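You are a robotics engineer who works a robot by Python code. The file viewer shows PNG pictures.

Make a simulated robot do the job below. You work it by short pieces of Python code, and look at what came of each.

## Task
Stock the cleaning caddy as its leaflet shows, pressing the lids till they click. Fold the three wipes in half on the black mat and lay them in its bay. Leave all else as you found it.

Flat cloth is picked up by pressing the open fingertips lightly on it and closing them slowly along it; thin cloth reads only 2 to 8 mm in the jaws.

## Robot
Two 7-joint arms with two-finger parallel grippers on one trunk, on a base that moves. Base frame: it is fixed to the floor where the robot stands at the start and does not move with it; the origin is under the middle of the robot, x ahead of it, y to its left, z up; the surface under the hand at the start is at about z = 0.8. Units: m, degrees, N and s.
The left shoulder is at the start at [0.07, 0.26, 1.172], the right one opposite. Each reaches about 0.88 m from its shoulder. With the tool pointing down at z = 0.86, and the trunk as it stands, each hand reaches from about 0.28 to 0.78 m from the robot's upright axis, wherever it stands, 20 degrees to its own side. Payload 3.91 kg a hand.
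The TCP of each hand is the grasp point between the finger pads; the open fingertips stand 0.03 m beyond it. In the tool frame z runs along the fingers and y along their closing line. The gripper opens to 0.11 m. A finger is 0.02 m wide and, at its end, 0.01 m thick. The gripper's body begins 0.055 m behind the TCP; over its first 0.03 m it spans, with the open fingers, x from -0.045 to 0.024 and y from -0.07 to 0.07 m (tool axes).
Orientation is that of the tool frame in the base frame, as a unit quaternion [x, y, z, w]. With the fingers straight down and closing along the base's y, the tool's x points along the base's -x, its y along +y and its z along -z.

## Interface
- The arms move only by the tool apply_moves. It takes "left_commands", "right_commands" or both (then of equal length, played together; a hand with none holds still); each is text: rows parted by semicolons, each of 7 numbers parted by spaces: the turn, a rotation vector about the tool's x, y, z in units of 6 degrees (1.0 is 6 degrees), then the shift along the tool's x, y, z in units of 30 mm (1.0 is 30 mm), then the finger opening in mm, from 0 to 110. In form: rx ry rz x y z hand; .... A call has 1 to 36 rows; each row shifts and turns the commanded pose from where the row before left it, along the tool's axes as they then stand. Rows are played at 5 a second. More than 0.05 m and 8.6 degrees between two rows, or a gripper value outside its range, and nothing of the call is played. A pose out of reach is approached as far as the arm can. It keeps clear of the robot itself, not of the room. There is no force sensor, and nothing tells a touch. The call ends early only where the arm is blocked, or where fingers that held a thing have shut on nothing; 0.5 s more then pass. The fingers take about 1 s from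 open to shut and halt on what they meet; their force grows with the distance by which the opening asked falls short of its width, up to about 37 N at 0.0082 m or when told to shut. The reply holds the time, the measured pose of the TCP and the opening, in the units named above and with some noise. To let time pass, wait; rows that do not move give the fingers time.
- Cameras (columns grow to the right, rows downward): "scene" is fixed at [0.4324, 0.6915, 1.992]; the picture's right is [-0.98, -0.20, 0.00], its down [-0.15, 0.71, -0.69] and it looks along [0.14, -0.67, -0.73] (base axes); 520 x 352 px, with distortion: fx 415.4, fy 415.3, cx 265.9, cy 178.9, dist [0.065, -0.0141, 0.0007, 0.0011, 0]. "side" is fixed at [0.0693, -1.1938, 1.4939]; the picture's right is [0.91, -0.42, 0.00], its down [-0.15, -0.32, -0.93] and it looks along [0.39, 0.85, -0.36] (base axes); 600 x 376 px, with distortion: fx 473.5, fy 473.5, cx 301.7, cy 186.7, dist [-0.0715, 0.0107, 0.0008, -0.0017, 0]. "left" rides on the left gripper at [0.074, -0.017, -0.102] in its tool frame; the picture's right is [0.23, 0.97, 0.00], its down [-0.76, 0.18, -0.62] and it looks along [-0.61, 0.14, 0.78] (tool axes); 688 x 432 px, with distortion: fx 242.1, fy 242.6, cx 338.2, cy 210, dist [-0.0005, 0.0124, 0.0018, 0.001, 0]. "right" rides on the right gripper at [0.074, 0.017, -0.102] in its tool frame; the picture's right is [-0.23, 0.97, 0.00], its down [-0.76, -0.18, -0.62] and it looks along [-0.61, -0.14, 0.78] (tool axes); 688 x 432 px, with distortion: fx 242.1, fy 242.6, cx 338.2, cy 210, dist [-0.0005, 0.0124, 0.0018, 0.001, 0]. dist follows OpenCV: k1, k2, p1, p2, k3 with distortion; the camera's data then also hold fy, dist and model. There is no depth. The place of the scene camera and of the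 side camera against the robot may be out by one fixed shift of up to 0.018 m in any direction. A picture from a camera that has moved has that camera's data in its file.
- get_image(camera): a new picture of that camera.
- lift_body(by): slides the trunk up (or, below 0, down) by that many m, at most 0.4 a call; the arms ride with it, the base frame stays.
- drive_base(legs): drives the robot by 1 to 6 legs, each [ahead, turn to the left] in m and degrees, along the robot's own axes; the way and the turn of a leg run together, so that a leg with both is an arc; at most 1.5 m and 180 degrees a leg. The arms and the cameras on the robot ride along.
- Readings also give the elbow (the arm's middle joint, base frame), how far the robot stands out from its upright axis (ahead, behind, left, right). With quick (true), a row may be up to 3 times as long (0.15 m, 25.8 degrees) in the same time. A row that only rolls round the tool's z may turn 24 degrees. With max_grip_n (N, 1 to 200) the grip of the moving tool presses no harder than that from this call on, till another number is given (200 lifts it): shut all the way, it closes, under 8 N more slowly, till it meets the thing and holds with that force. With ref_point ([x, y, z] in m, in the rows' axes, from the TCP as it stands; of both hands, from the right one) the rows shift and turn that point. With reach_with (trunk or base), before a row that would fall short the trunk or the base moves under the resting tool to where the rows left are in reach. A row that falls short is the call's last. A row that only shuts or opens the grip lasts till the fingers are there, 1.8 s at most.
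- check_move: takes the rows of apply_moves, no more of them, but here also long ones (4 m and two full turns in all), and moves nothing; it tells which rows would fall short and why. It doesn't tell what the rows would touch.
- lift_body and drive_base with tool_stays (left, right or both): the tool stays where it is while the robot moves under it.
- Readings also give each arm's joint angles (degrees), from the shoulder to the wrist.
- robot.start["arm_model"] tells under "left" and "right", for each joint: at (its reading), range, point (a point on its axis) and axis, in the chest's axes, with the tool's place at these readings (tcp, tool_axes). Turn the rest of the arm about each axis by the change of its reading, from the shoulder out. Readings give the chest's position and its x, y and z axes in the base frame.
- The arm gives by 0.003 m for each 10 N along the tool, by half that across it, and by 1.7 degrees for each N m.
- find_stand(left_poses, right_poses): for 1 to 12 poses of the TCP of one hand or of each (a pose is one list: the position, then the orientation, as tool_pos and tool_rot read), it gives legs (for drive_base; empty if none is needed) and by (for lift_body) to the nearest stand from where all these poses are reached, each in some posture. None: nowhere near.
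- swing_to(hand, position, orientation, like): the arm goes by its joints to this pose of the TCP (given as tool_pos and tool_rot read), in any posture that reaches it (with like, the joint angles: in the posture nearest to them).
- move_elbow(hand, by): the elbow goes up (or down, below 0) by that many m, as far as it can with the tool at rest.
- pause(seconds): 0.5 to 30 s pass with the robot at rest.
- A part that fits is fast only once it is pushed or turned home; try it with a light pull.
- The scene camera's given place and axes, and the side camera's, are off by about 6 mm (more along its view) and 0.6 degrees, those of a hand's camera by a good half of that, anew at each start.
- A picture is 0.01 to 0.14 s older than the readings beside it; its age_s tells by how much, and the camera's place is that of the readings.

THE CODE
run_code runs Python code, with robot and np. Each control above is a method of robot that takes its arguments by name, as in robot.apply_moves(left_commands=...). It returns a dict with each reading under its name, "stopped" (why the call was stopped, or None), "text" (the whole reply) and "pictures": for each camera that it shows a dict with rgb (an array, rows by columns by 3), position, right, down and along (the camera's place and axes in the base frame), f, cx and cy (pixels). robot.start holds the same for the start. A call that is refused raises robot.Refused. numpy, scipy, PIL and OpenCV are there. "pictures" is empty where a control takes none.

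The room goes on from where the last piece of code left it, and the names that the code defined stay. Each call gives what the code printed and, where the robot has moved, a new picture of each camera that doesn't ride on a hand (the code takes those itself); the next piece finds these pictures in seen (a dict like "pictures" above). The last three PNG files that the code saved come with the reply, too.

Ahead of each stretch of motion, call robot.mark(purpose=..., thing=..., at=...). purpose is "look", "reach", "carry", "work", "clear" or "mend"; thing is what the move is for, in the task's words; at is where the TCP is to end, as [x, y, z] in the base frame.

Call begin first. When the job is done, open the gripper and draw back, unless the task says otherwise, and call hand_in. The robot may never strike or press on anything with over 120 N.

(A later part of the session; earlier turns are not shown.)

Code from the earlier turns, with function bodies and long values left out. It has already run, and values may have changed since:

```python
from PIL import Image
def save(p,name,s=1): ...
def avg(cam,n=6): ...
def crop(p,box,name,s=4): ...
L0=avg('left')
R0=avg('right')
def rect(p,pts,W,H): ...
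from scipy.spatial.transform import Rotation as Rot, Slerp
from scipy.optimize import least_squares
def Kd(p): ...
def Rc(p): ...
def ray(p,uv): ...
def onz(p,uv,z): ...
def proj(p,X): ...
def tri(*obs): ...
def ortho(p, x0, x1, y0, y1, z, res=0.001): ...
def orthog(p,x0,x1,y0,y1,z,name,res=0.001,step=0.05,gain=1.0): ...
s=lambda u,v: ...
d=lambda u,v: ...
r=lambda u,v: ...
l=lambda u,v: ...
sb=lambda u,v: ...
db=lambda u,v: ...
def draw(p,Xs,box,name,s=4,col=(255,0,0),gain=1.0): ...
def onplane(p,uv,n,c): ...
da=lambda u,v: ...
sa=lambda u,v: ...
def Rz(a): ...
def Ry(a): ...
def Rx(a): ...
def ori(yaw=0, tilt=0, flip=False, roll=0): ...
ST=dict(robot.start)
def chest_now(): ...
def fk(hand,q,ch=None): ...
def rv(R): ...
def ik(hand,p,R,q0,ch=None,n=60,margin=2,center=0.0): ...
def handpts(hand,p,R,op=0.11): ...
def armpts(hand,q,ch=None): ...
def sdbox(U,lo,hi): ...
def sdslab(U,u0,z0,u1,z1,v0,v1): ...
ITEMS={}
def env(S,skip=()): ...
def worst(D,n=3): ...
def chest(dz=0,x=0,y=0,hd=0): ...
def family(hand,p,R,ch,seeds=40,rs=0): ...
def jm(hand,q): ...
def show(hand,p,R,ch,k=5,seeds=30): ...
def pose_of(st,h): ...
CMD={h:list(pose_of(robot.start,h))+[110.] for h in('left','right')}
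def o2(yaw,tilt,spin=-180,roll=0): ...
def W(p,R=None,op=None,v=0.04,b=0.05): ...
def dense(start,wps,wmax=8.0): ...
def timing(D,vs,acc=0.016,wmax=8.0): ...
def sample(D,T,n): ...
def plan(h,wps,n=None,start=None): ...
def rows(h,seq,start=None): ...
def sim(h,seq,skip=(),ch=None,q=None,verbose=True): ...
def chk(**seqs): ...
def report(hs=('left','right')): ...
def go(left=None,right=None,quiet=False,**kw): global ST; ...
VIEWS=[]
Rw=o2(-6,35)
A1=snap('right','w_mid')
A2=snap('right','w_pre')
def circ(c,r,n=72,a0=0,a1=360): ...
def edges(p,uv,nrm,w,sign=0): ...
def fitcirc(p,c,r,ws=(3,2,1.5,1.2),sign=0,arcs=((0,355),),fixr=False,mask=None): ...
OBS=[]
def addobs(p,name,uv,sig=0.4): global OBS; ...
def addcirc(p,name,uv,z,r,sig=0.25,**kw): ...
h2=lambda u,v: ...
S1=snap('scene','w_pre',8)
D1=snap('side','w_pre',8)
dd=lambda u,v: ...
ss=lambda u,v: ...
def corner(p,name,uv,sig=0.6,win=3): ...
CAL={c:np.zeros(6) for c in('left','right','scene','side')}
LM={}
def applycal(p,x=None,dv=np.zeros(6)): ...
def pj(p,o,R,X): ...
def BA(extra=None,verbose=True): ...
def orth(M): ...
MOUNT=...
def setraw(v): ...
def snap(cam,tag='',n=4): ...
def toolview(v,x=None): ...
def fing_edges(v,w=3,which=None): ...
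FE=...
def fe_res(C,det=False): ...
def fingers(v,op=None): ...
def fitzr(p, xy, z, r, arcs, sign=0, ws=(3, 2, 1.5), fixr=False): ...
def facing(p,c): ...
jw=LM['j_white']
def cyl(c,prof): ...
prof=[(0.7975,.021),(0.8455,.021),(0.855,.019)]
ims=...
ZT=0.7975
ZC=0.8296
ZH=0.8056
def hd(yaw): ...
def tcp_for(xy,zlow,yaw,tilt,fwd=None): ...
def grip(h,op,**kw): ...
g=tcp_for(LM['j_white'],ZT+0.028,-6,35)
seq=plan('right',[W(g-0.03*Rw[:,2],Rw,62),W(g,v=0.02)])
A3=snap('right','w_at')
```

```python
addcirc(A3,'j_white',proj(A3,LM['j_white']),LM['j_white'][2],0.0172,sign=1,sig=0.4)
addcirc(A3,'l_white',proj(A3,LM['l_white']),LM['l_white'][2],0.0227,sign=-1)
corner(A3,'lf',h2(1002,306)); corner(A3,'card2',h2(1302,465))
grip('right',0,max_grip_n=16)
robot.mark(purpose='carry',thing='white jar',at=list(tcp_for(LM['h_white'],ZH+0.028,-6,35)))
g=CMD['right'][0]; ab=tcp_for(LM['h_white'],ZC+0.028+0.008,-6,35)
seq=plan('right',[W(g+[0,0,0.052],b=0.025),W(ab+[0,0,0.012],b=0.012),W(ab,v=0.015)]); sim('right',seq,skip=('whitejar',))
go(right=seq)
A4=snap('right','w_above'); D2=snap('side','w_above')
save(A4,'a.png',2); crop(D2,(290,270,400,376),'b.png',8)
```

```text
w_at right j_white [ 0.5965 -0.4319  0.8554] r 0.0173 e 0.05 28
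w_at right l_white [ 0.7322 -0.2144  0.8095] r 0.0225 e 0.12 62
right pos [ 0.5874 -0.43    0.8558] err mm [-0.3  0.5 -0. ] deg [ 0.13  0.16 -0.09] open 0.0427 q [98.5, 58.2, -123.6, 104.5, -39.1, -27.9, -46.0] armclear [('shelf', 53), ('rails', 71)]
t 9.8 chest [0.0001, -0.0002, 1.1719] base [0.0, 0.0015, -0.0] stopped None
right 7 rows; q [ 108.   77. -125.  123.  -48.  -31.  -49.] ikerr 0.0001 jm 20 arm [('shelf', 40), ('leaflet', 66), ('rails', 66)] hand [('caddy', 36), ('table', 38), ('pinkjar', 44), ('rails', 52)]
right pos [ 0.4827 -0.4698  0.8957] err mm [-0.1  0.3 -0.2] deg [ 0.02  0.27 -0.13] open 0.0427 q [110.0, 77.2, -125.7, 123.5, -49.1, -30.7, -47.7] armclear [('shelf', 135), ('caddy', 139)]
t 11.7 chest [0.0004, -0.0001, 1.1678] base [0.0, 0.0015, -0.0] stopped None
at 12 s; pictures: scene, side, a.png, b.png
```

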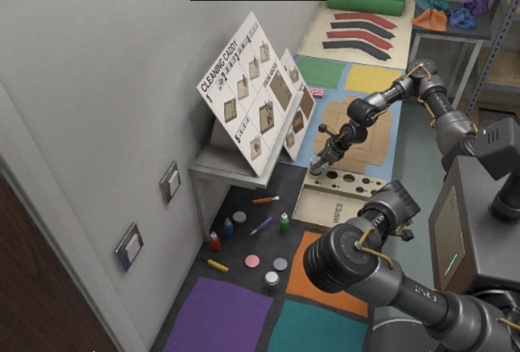

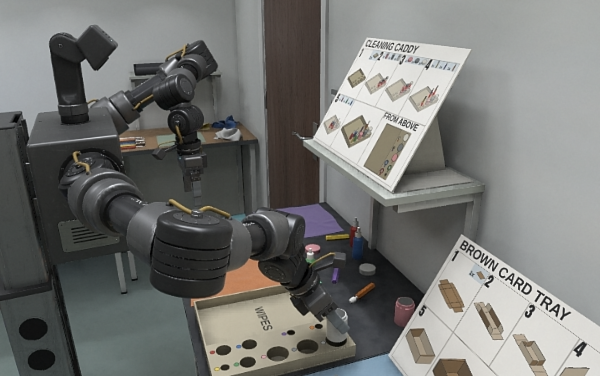

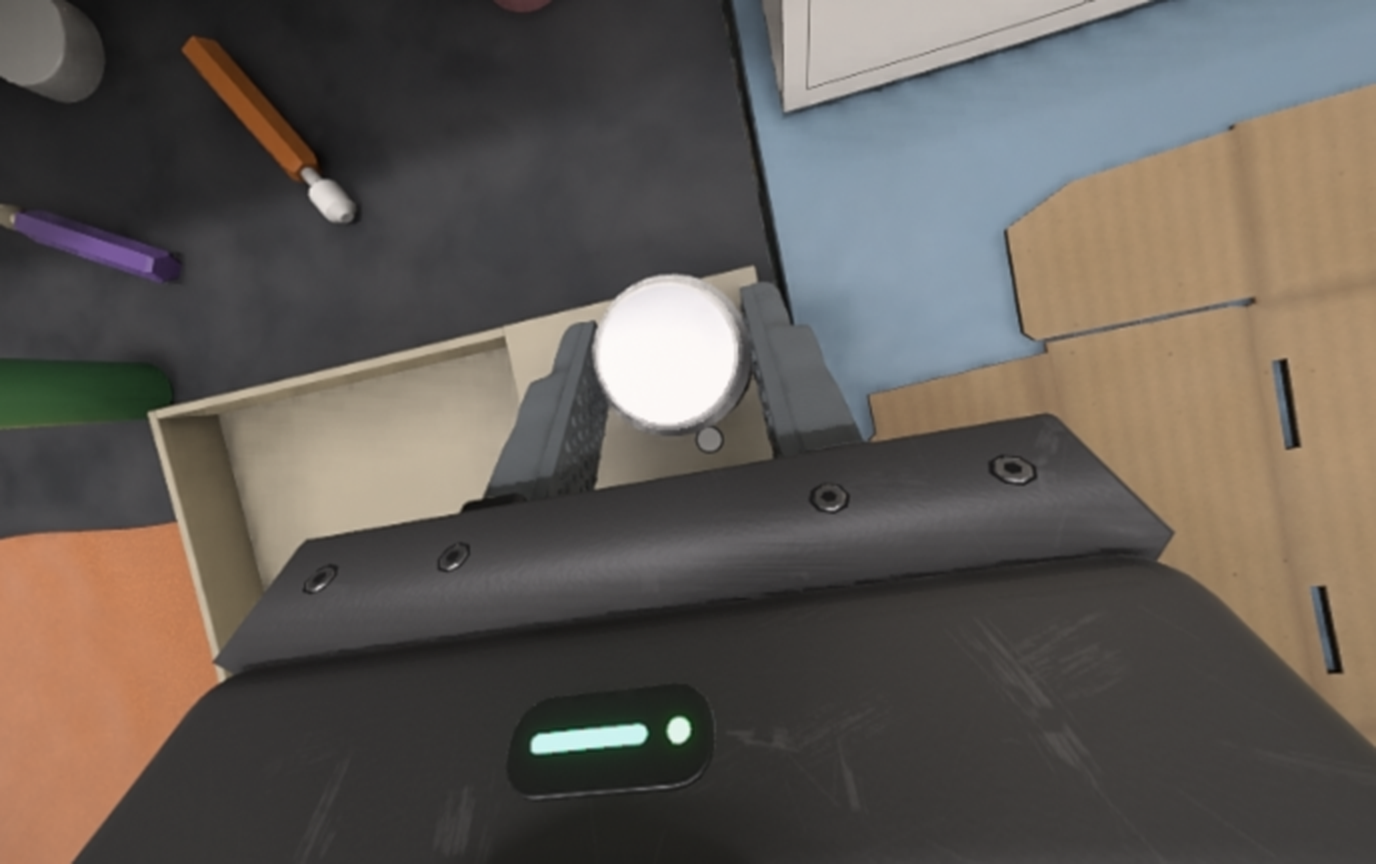

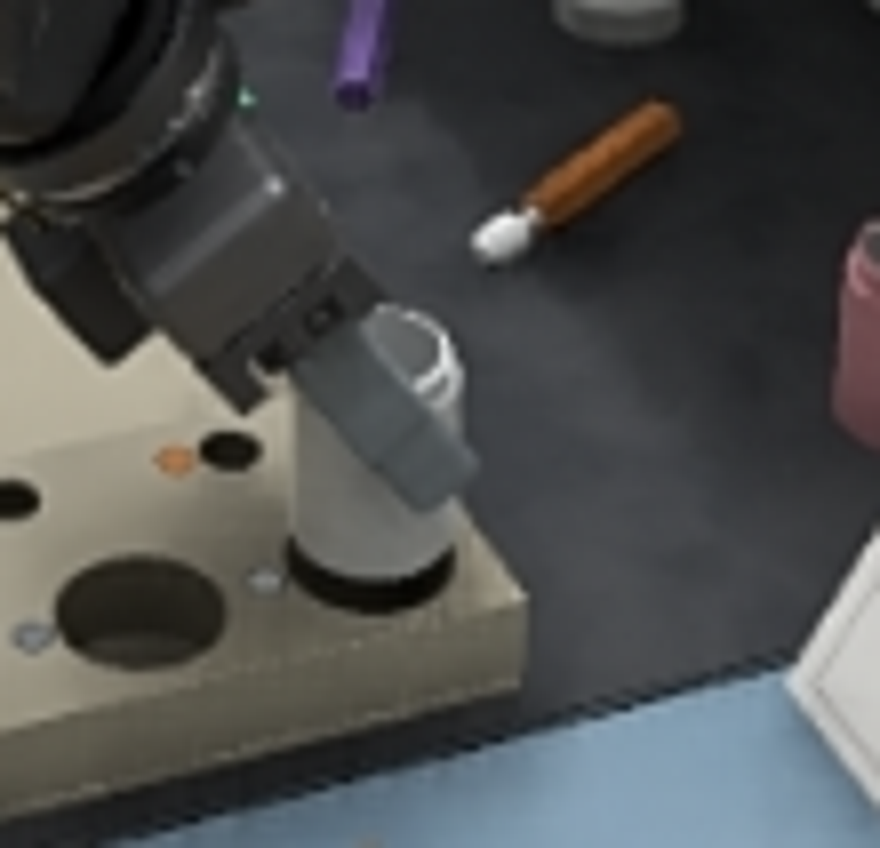

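```python
addcirc(A4,'d_white',h2(709,439),ZC,0.0057,sign=1)
for n,uv in dict(cc1=(149,412),cc2=(755,266),lf=(783,112),card2=(1005,231),card1=(868,394)).items(): corner(A4,n,h2(*uv))
BA(fe_res,verbose=False); print({k:LM[k] for k in('h_white','d_white','j_white','cc2')},A4['dv']*1000)
zb=ZC+0.008
c,r_,e,E=fitcirc(A4,np.r_[LM['h_white'][:2],zb+0.047],0.022,sign=0,arcs=((-60,60),(130,240)),ws=(2.5,1.5,1.2)); print('shoulder',c,r_,e,len(E))
c2,r2,e,E=fitcirc(A4,np.r_[LM['h_white'][:2],zb+0.058],0.0195,sign=-1,ws=(2.5,1.5,1.2)); print('rim',c2,r2,e,len(E))
c3,r3,e,E=fitcirc(A3,np.r_[LM['j_white'][:2],ZT+0.058],0.0195,sign=-1,ws=(2.5,1.5,1.2)); print('rim at pick',c3,r3,e,len(E),LM['j_white'])
print('dot seen at',onz(A4,[o for o in OBS if o[0] is A4 and o[1]=='d_white'][0][2],LM['d_white'][2]))
hw=LM['h_white']
ims=[draw(A4,[circ(c,r_),circ(c2,r2),circ(LM['d_white'],.0057)],(280,120,400,240),None,7),draw(D2,[circ(hw,.023)]+cyl(hw,[(zb,.022),(zb+.047,.022)]),(312,303,360,351),None,17.5)]
Image.fromarray(np.hstack(ims)).save('a.png')
```

```text
w_above right d_white [ 0.4614 -0.4687  0.8296] r 0.0060 e 0.10 61
left [-3.   0.2  0.7] [ 0.07 -0.11 -0.07] sd [0.6 0.6 0.5] [0.19 0.19 0.14]
right [1.  3.5 2.9] [ 0.21 -0.08 -0.22] sd [0.2 0.3 0.4] [0.1  0.08 0.1 ]
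scene [-5.   3.3 14. ] [-0.32  0.22 -0.67] sd [5.3 5.8 3.6] [0.22 0.19 0.15]
side [ 9.4  2.9 11.3] [-0.2  -0.04 -0.35] sd [2.4 2.8 2.5] [0.13 0.12 0.12]
{'h_white': array([ 0.4915, -0.4712,  0.8292]), 'd_white': array([ 0.4619, -0.4687,  0.8294]), 'j_white': array([ 0.5966, -0.4317,  0.8551]), 'cc2': array([ 0.52  , -0.5042,  0.8293])} [-0.0407 -0.2647 -0.259  -0.5647  0.3536  0.314 ]
shoulder [ 0.4921 -0.4701  0.8846] 0.02227398648969911 0.1094182872220257 40
rim [ 0.4923 -0.4715  0.8956] 0.019364548337326214 0.30958916992422936 45
rim at pick [ 0.5968 -0.4316  0.8555] 0.019051283378134665 0.33319025068373254 38 [ 0.5966 -0.4317  0.8551]
dot seen at [ 0.4614 -0.4686  0.8294]
at 12 s; pictures: a.png
```

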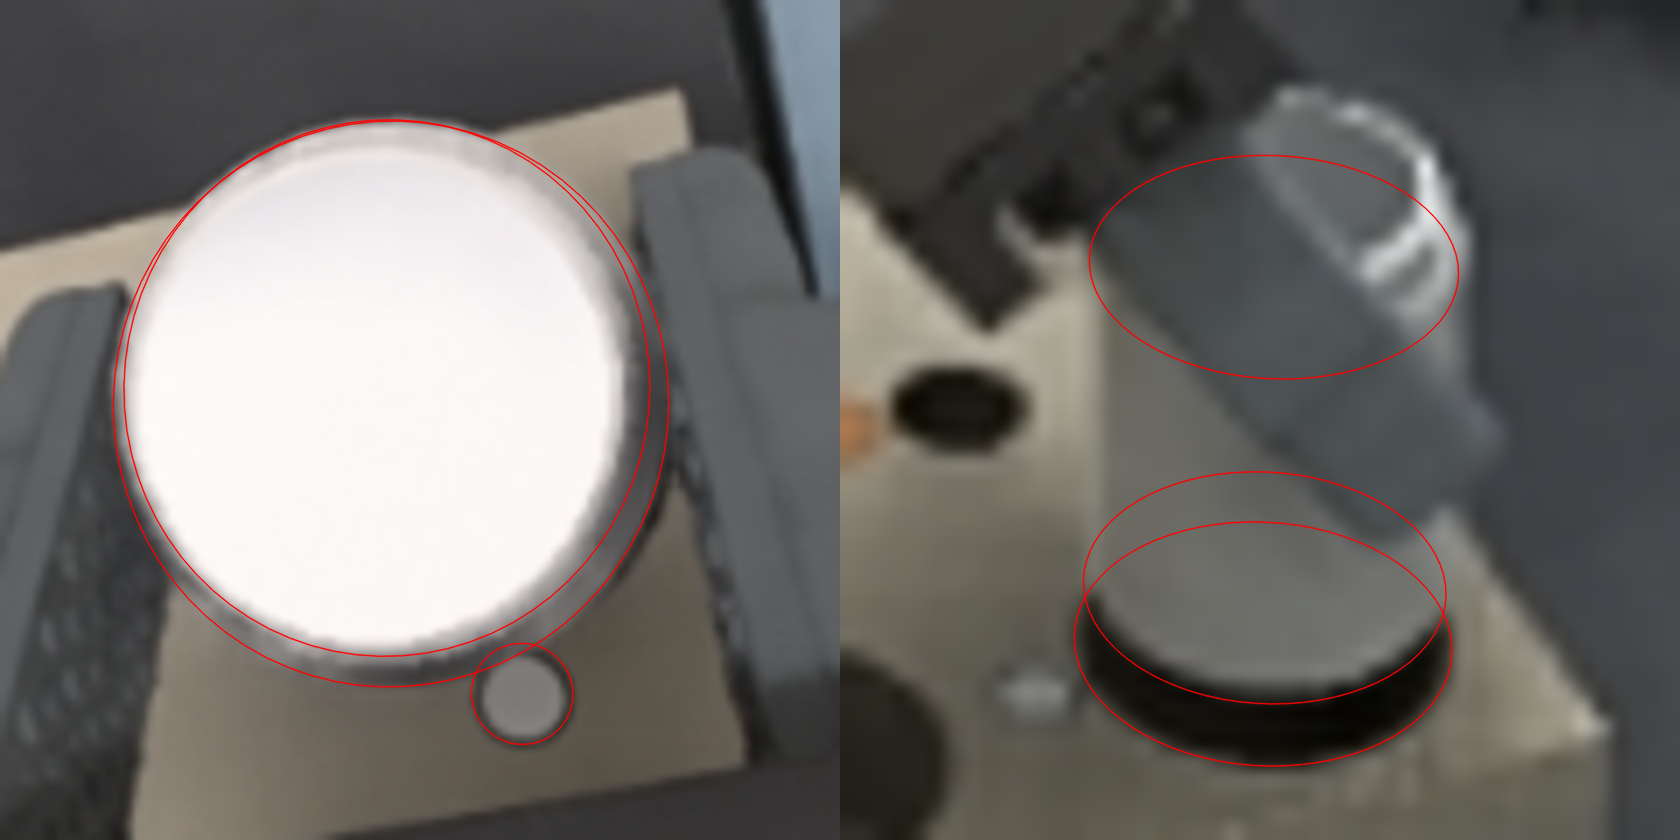

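```python
p=CMD['right'][0]+[-0.0011,-0.0005,0]
go(right=plan('right',[W(p+[0,0,-0.004],v=0.006,b=0.002),W(p+[0,0,-0.012],v=0.005,b=0.002),W(p+[0,0,-0.0315],v=0.008)]))
A5=snap('right','w_in'); D2=snap('side','w_in')
hw=LM['h_white']
ims=[draw(A5,[circ(LM['d_white'],.0057)],(280,120,400,240),None,7),draw(D2,[circ(hw,.023)]+cyl(hw,[(ZH+.047,.022)]),(312,303,360,351),None,17.5)]
Image.fromarray(np.hstack(ims)).save('a.png')
```

```text
right pos [ 0.4809 -0.471   0.8639] err mm [-0.8 -0.4 -0.5] deg [ 0.13  0.26 -0.09] open 0.0427 q [104.2, 76.7, -126.8, 121.6, -41.6, -33.2, -51.8] armclear [('caddy', 107), ('table', 139)]
t 13.1 chest [0.0003, -0.0004, 1.1678] base [0.0, 0.0015, -0.0] stopped None
at 13 s; pictures: scene, side, a.png
```

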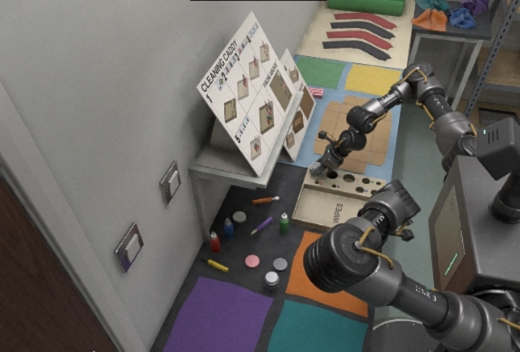

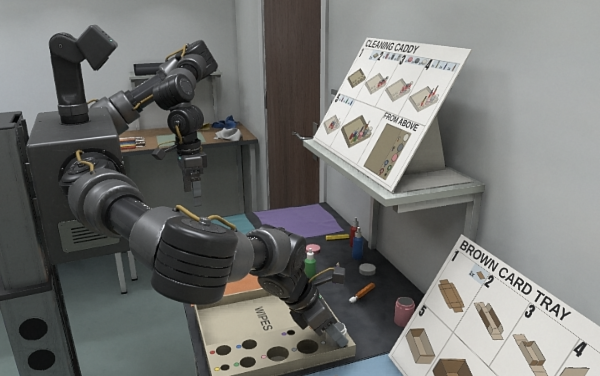

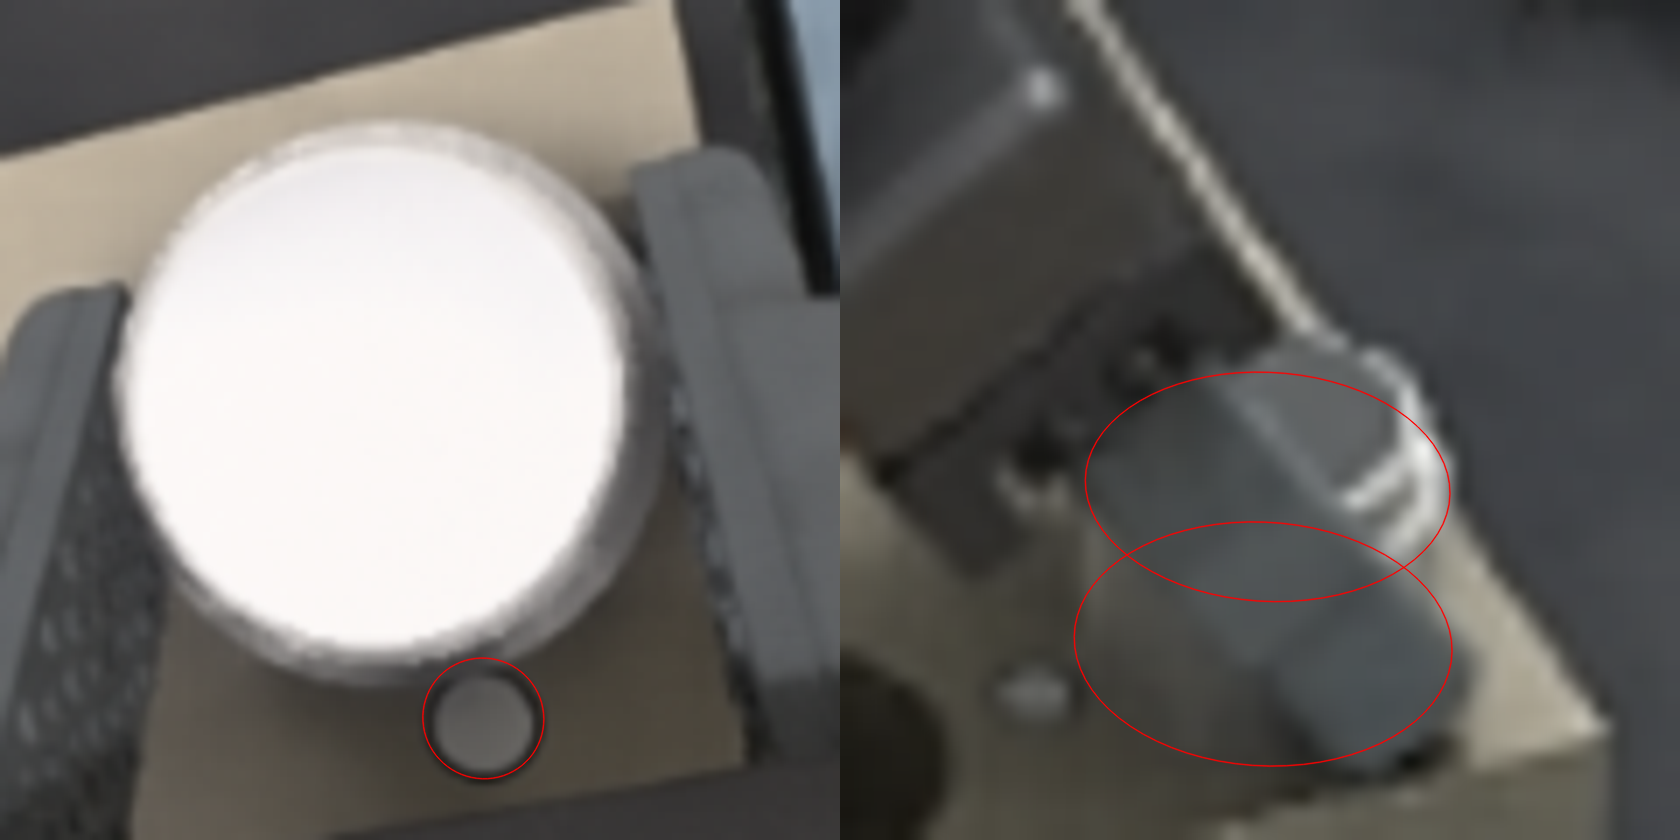

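```python
robot.mark(purpose='clear',thing='white jar',at=list(CMD['right'][0]+[0,0,0.03]))
grip('right',62,quiet=True)
del ITEMS['whitejar']; ITEMS['whitejar']=(*LM['h_white'][:2],.023,.865); ITEMS['pinkjar']=(*LM['j_pink'][:2],.023,.857)
print(LM['j_pink'])
for tilt in(40,43,46):
    Rp=o2(-10,tilt); g=tcp_for(LM['j_pink'],ZT+0.028,-10,tilt); p=CMD['right'][0]
    seq=plan('right',[W(p+[0.004,0,0.04],b=0.03),W(g+[-0.075,0.013,0.035],Rp,66),W(g+[-0.03,0.005,0.008],b=0.02),W(g,v=0.02)]); sim('right',seq,skip=('pinkjar',))
```

```text
[ 0.6862 -0.4485  0.8558]
right 9 rows; q [  95.   50. -123.   87.  -33.  -24.  -48.] ikerr 0.0001 jm 21 arm [('shelf', 24), ('rails', 27), ('leaflet', 51)] hand [('whitejar', 7), ('caddy', 15), ('table', 29), ('leaflet2', 30)]
right 9 rows; q [  95.   51. -123.   89.  -29.  -27.  -49.] ikerr 0.0001 jm 21 arm [('shelf', 36), ('rails', 39), ('leaflet', 64)] hand [('whitejar', 7), ('caddy', 15), ('table', 28), ('leaflet2', 31)]
right 9 rows; q [  94.   52. -123.   91.  -25.  -31.  -51.] ikerr 0.0001 jm 21 arm [('shelf', 49), ('rails', 52), ('whitejar', 66)] hand [('whitejar', 7), ('caddy', 15), ('table', 28), ('leaflet2', 31)]
at 14 s; pictures: scene, side
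```

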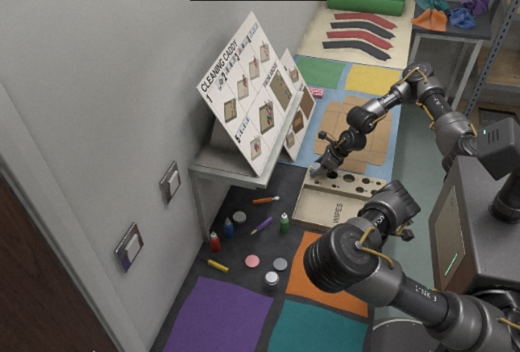

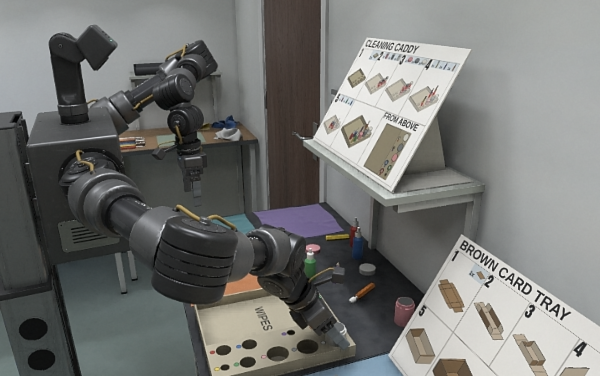

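```python
tilt=43; Rp=o2(-10,tilt); g=tcp_for(LM['j_pink'],ZT+0.028,-10,tilt); p=CMD['right'][0]
seq=plan('right',[W(p+[0.002,0,0.045],b=0.03),W(g+[-0.075,0.013,0.038],Rp,64),W(g+[-0.03,0.005,0.008],b=0.02),W(g,v=0.02)])
robot.mark(purpose='reach',thing='pink jar',at=list(g))
go(right=seq)
A6=snap('right','p_at')
c,r_,e,E=fitcirc(A6,np.r_[LM['j_pink'][:2],ZT+0.058],0.0172,sign=0,ws=(3,2,1.5,1.2)); print(c,r_,e,len(E),LM['j_pink'])
draw(A6,[circ(c,r_)],(0,0,688,300),'a.png',2)
for yaw in(10,30,45,60):
    print(yaw); Rq=o2(yaw,tilt); pl=tcp_for(LM['h_pink'],ZH+0.028,yaw,tilt)
    sim('right',plan('right',[W(g+[-0.03,0.005,0.03]),W(g+[-0.13,0.02,0.09]),W(pl+[0.02,0,0.085],Rq),W(pl)]),skip=('pinkjar',))
```

```text
right pos [ 0.673  -0.4461  0.8538] err mm [-0.2  0.1 -0.5] deg [0.18 0.26 0.2 ] open 0.0648 q [92.7, 51.8, -119.9, 88.4, -30.5, -27.4, -50.7] armclear [('shelf', 36), ('rails', 38)]
t 16.1 chest [0.0004, -0.0003, 1.1698] base [0.0, 0.0015, -0.0] stopped None
[ 0.6865 -0.4487  0.8555] 0.018029098695485392 0.22936936768041416 59 [ 0.6862 -0.4485  0.8558]
10
right 13 rows; q [ 114.  112. -137.  137.  -32.  -28.  -95.] ikerr 0.0002 jm 3 arm [('shelf', 28), ('rails', 39), ('leaflet', 57)] hand [('caddy', 4), ('leaflet2', 31), ('table', 36), ('shelf', 41)]
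30
right 13 rows; q [ 110.  110. -130.  128.  -35.   -6. -111.] ikerr 0.0001 jm 11 arm [('shelf', 28), ('rails', 39), ('leaflet', 57)] hand [('caddy', 4), ('leaflet2', 31), ('table', 37), ('shelf', 42)]
45
right 15 rows; q [ 108.  106. -127.  121.  -38.    8. -122.] ikerr 0.0002 jm 15 arm [('shelf', 28), ('rails', 39), ('leaflet', 57)] hand [('caddy', 4), ('leaflet2', 31), ('table', 36), ('shelf', 41)]
60
right 17 rows; q [ 105.  100. -125.  114.  -42.   21. -134.] ikerr 0.0002 jm 18 arm [('shelf', 28), ('rails', 39), ('leaflet', 57)] hand [('caddy', 4), ('leaflet2', 31), ('table', 36), ('shelf', 40)]
at 16 s; pictures: scene, side, a.png
```

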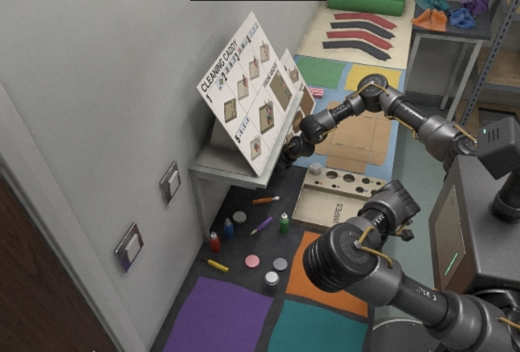

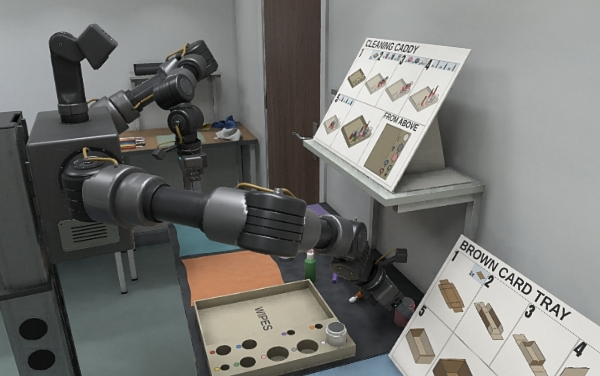

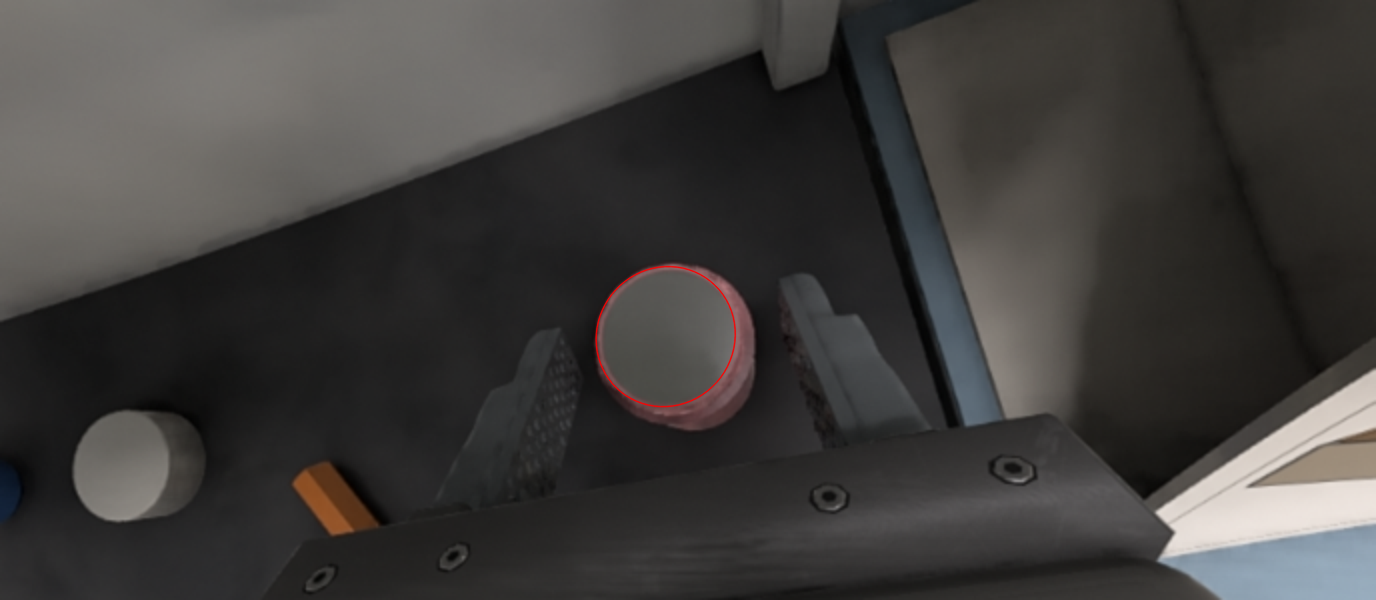

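```python
addobs(A6,'j_pink',proj(A6,c),0.6)
addcirc(A6,'l_white',proj(A6,LM['l_white']),LM['l_white'][2],0.0227,sign=-1)
def heldclear(seq,pts,skip=(),lo=0,hi=None):
    D={}
    for p,R,o in seq[lo:hi]:
        for k,v in env(np.c_[pts[:,:3]@R.T+p,pts[:,3]],skip).items(): D[k]=min(v,D.get(k,9))
    print('held',worst(D,4))
def intool(h,X,r=0.001):
    p,R,_=CMD[h]; return np.c_[(np.array(X)-p)@R,np.full(len(X),r)]
JP=intool('right',circ(np.r_[LM['j_pink'][:2],ZT],0.022,16))
yaw=35; Rq=o2(yaw,tilt); ab=tcp_for(LM['h_pink'],ZC+0.028+0.008,yaw,tilt)
seq=plan('right',[W(g+[-0.012,0.002,0.018],b=0.01),W(g+[-0.11,0.02,0.088],b=0.05),W([0.43,-0.45,0.945],o2(22,tilt)),W(ab+[0,0,0.03],Rq,b=0.02),W(ab,v=0.015)],start=[*CMD['right'][:2],0])
sim('right',[(a,b,43) for a,b,_ in seq],skip=('pinkjar',)); heldclear(seq,JP,('pinkjar','table')); chk(right=seq)
grip('right',0,max_grip_n=16)
robot.mark(purpose='carry',thing='pink jar',at=list(tcp_for(LM['h_pink'],ZH+0.028,yaw,tilt)))
go(right=seq)
A7=snap('right','p_above'); D2=snap('side','p_above')
save(A7,'a.png',2); crop(D2,(220,290,360,376),'b.png',8)
```

```text
p_at right l_white [ 0.7336 -0.214   0.8092] r 0.0226 e 0.12 68
right 13 rows; q [ 110.  110. -121.  129.  -43.    1. -110.] ikerr 0.0002 jm 13 arm [('shelf', 25), ('rails', 37), ('leaflet', 54)] hand [('leaflet2', 31), ('caddy', 36), ('table', 38), ('shelf', 38)]
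held [('caddy', 7), ('whitejar', 21), ('baywall', 59), ('legs', 72)]
right every row is in reach
right pos [ 0.6729 -0.4461  0.8536] err mm [-0.3  0.1 -0.7] deg [0.01 0.02 0.26] open 0.0423 q [92.5, 51.9, -119.8, 88.5, -30.1, -27.8, -51.0] armclear [('shelf', 37), ('rails', 40)]
t 17.8 chest [0.0001, -0.0002, 1.1698] base [0.0, 0.0015, -0.0] stopped None
right pos [ 0.3506 -0.4668  0.894 ] err mm [-1.  -0.1 -0.4] deg [-0.01 -0.29 -0.15] open 0.0423 q [108.1, 110.1, -120.8, 128.7, -41.8, 0.4, -110.5] armclear [('caddy', 129), ('table', 157)]
t 20.9 chest [-0.0001, -0.0003, 1.1717] base [0.0, 0.0015, -0.0] stopped None
at 21 s; pictures: scene, side, a.png, b.png
```

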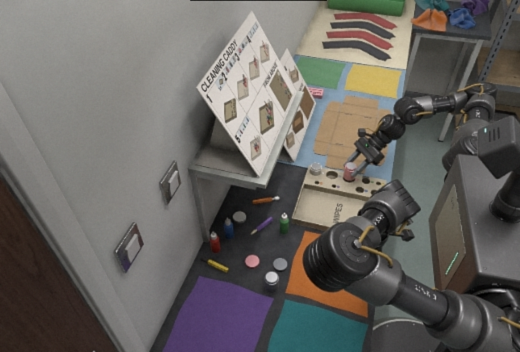

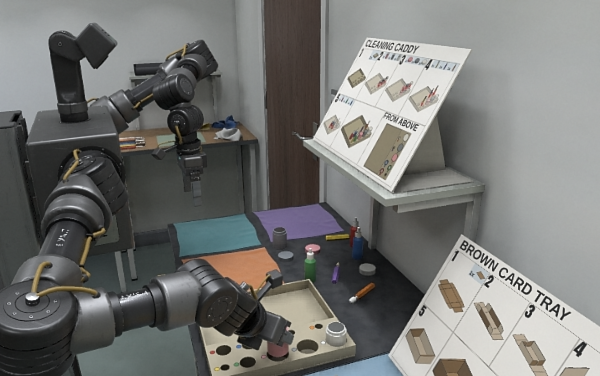

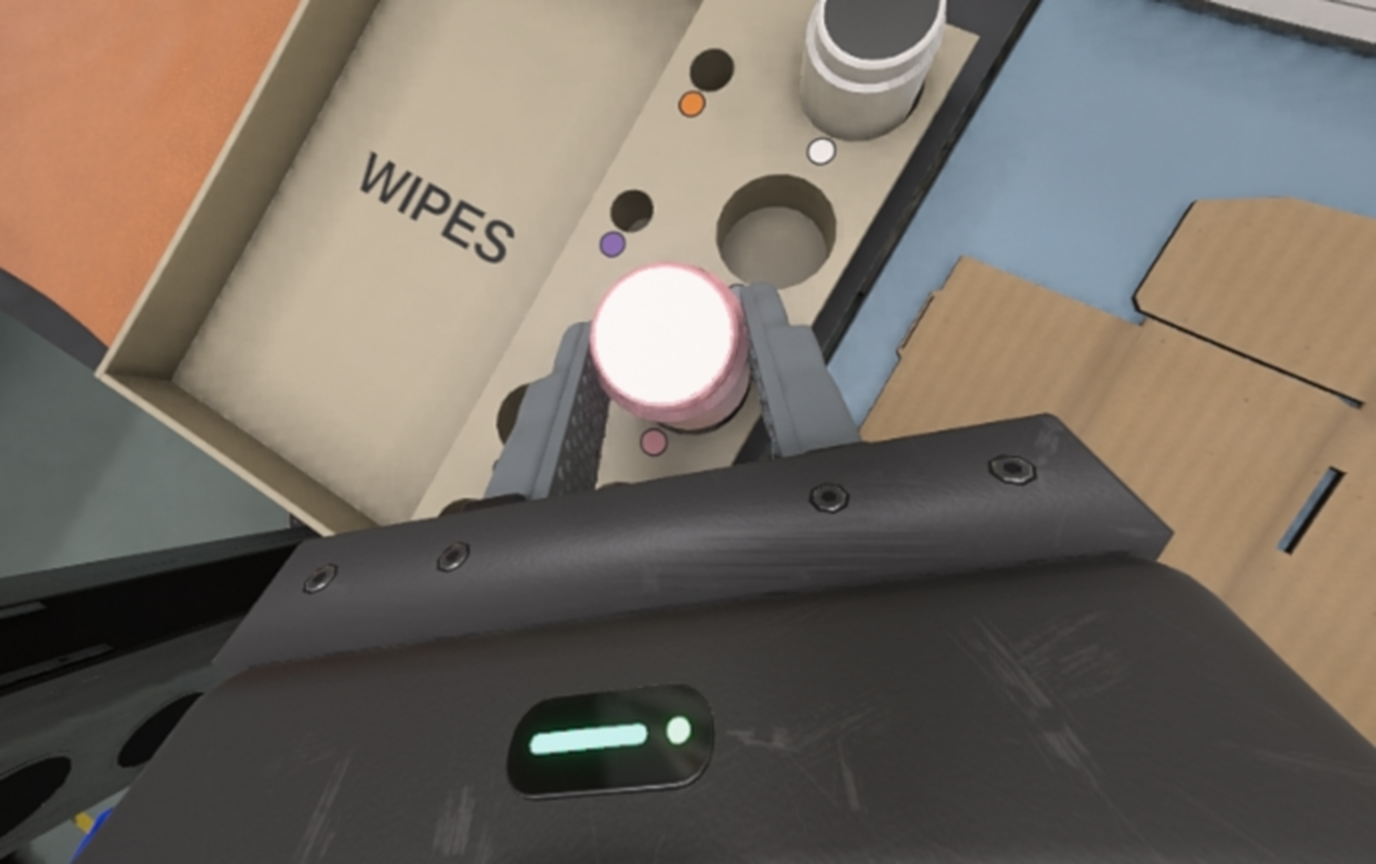

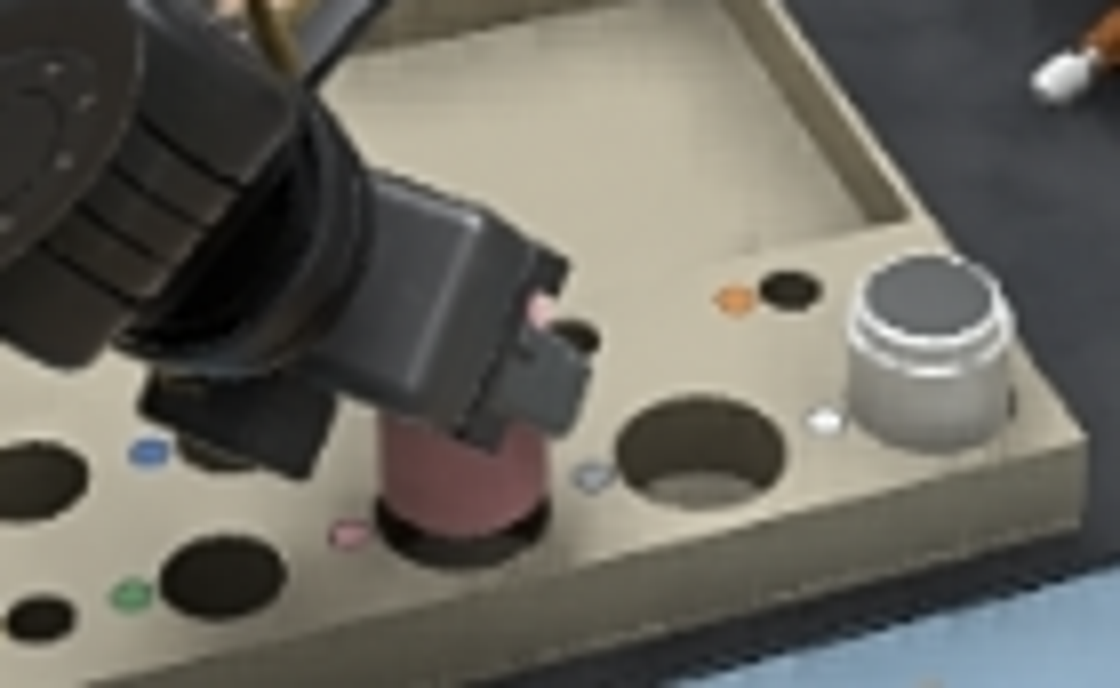

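```python
def autoc(v,names,rad=None,**kw):
    out=[]
    for n in names:
        r_={'h_white':.0229,'h_grey':.0229,'h_pink':.0229,'h_green':.016,'h_red':.016,'h_blue':.016}.get(n,.009 if n[0]=='h' else .0057)
        out.append(addcirc(v,n,proj(v,LM[n]),LM[n][2],r_,sign=1,**kw))
    return out
Xs=autoc(A7,['h_orange','h_purple','d_orange','d_purple','d_white','h_grey'])
Xs.append(addcirc(A7,'d_pink',h2(653,442),ZC,.0057,sign=1))
for n,uv in dict(cc3=(97,376),cc2=(978,35),card2=(1134,299),card1=(963,256)).items(): corner(A7,n,h2(*uv))
BA(fe_res,verbose=False); print({k:LM[k] for k in('h_white','h_grey','h_pink','d_pink')},A7['dv']*1000)
def seen_off(v,pre=('h_','d_')):
    e=np.array([onz(v,o[2],LM[o[1]][2])-LM[o[1]] for o in OBS if o[0] is v and o[1][:2] in pre and o[1] in LM]); print('offs',(e[:,:2]*1000).round(1).tolist()); return e.mean(0)
off=seen_off(A7); hp=LM['h_pink']+off; zb=ZC+0.008
c2,r2,e,E=fitcirc(A7,np.r_[hp[:2],zb+0.058],0.0195,sign=-1,arcs=((-20,150),),ws=(2.5,1.5,1.2)); print('rim',c2-hp,r2,e,len(E))
c3,r3,e,E=fitcirc(A7,np.r_[hp[:2],zb+0.058],0.0172,sign=-1,ws=(2.5,1.5,1.2)); print('top',c3-hp,r3,e,len(E))
print('by kinematics',A7['tool'][0]+A7['tool'][1]@(A6['tool'][1].T@(c-A6['tool'][0]))-hp)
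applycal(D2)
ims=[draw(A7,[circ(c2,r2),circ(c3,r3),circ(hp,.0229)],(280,120,400,240),None,7),draw(D2,[circ(LM['h_pink'],.023)]+cyl(LM['h_pink'],[(zb+.002,.022)]),(254,320,302,368),None,17.5)]
Image.fromarray(np.hstack(ims)).save('a.png')
```

```text
p_above right h_orange [ 0.4779 -0.413   0.8292] r 0.0089 e 0.08 71
p_above right h_purple [ 0.4133 -0.407   0.8293] r 0.0089 e 0.07 71
p_above right d_orange [ 0.4623 -0.4114  0.8294] r 0.0058 e 0.09 71
p_above right d_purple [ 0.3977 -0.4055  0.8294] r 0.0056 e 0.09 71
p_above right d_white [ 0.4612 -0.4674  0.8294] r 0.0060 e 0.10 69
p_above right h_grey [ 0.426  -0.4642  0.8293] r 0.0229 e 0.09 66
p_above right d_pink [ 0.332  -0.4555  0.8296] r 0.0059 e 0.10 70
left [-2.9  0.1  0.7] [ 0.12 -0.1  -0.08] sd [0.6 0.6 0.5] [0.19 0.18 0.14]
right [1.1 3.7 2.9] [ 0.18 -0.04 -0.26] sd [0.2 0.3 0.4] [0.09 0.06 0.08]
scene [-6.4  2.7 13.5] [-0.31  0.17 -0.7 ] sd [5.3 5.8 3.3] [0.22 0.19 0.14]
side [ 8.3  2.2 11.2] [-0.18 -0.1  -0.37] sd [2.3 2.6 2.1] [0.12 0.11 0.11]
{'h_white': array([ 0.4913, -0.4711,  0.8295]), 'h_grey': array([ 0.4267, -0.4651,  0.8295]), 'h_pink': array([ 0.3622, -0.4589,  0.8296]), 'd_pink': array([ 0.3325, -0.4563,  0.8296])} [ 0.571  -0.1108 -0.5292 -0.3458 -1.9601 -0.2369]
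offs [[-0.9, 0.7], [-0.8, 0.7], [-0.8, 0.8], [-0.7, 0.7], [-0.8, 0.9], [-0.8, 0.8], [-0.5, 0.8]]
rim [ 0.0002 -0.0004  0.066 ] 0.01831526297288195 0.1313360102076002 31
top [ 0.0004 -0.0004  0.066 ] 0.018115897253596025 0.20118324451916095 65
by kinematics [ 0.0006 -0.0009  0.0662]
at 21 s; pictures: a.png
```

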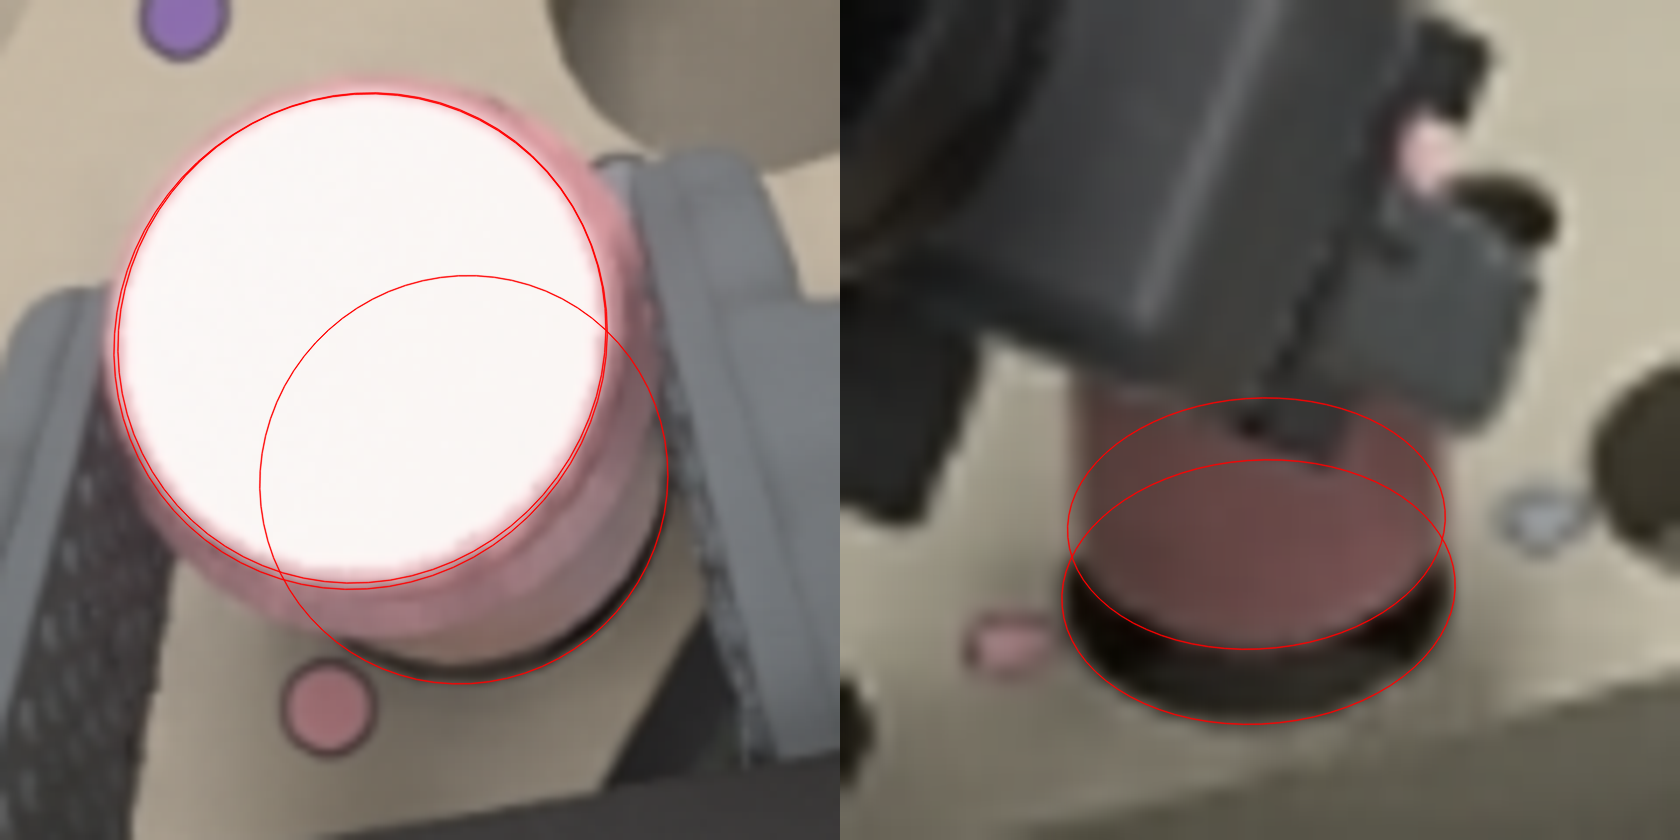

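```python
p=CMD['right'][0]+[-0.0003,0.0005,0]
go(right=plan('right',[W(p+[0,0,-0.004],v=0.006,b=0.002),W(p+[0,0,-0.012],v=0.005,b=0.002),W(p+[0,0,-0.0312],v=0.008)]))
A8=snap('right','p_in')
crop(A8,(200,60,480,260),'a.png',4)
crop(D1,(290,220,370,310),'b.png',12)
# grey jar
c,r_,e,E=fitcirc(S1,onz(S1,ss(608,632),ZT+0.058),0.0185,sign=-1,ws=(1.5,1.2)); print(c,r_,e)
c,r_,e,E=fitcirc(R0,np.r_[c[:2],ZT+0.058],0.0172,sign=0,ws=(3,2,1.5,1.2)); print(c,r_,e,len(E))
# outline of the box on the back of the gripper, from the side picture
pA,RA=A2['tool']
for uv in[(668,165),(715,180),(780,245),(745,268),(695,235),(843,297),(950,210),(912,165)]:
    X=onplane(D1,np.array(uv)/6+[190,240]-.5,RA[:,1],pA+RA[:,1]*0.02*np.sign(-RA[1,1])); print(uv,RA.T@(X-pA))
```

```text
right pos [ 0.3508 -0.4668  0.8621] err mm [-0.5 -0.6 -1.1] deg [ 0.06 -0.16 -0.09] open 0.0423 q [107.2, 108.5, -128.6, 126.0, -34.2, -1.1, -114.7] armclear [('caddy', 98), ('table', 125)]
t 22.3 chest [0.0003, -0.0004, 1.1717] base [0.0, 0.0015, -0.0] stopped None
[0.5682 0.0312 0.8555] 0.018359409161442904 0.07881824428508269
[0.5681 0.0285 0.8555] 0.016970345383226452 0.04101088630608531 41
(668, 165) [-0.0397  0.02   -0.1173]
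(715, 180) [-0.0313  0.02   -0.1003]
(780, 245) [-0.0292  0.02   -0.0618]
(745, 268) [-0.0435  0.02   -0.0638]
(695, 235) [-0.0486  0.02   -0.088 ]
(843, 297) [-0.0247  0.02   -0.0267]
(950, 210) [ 0.0235  0.02   -0.0259]
(912, 165) [ 0.0233  0.02   -0.0518]
at 22 s; pictures: scene, side, a.png, b.png
```

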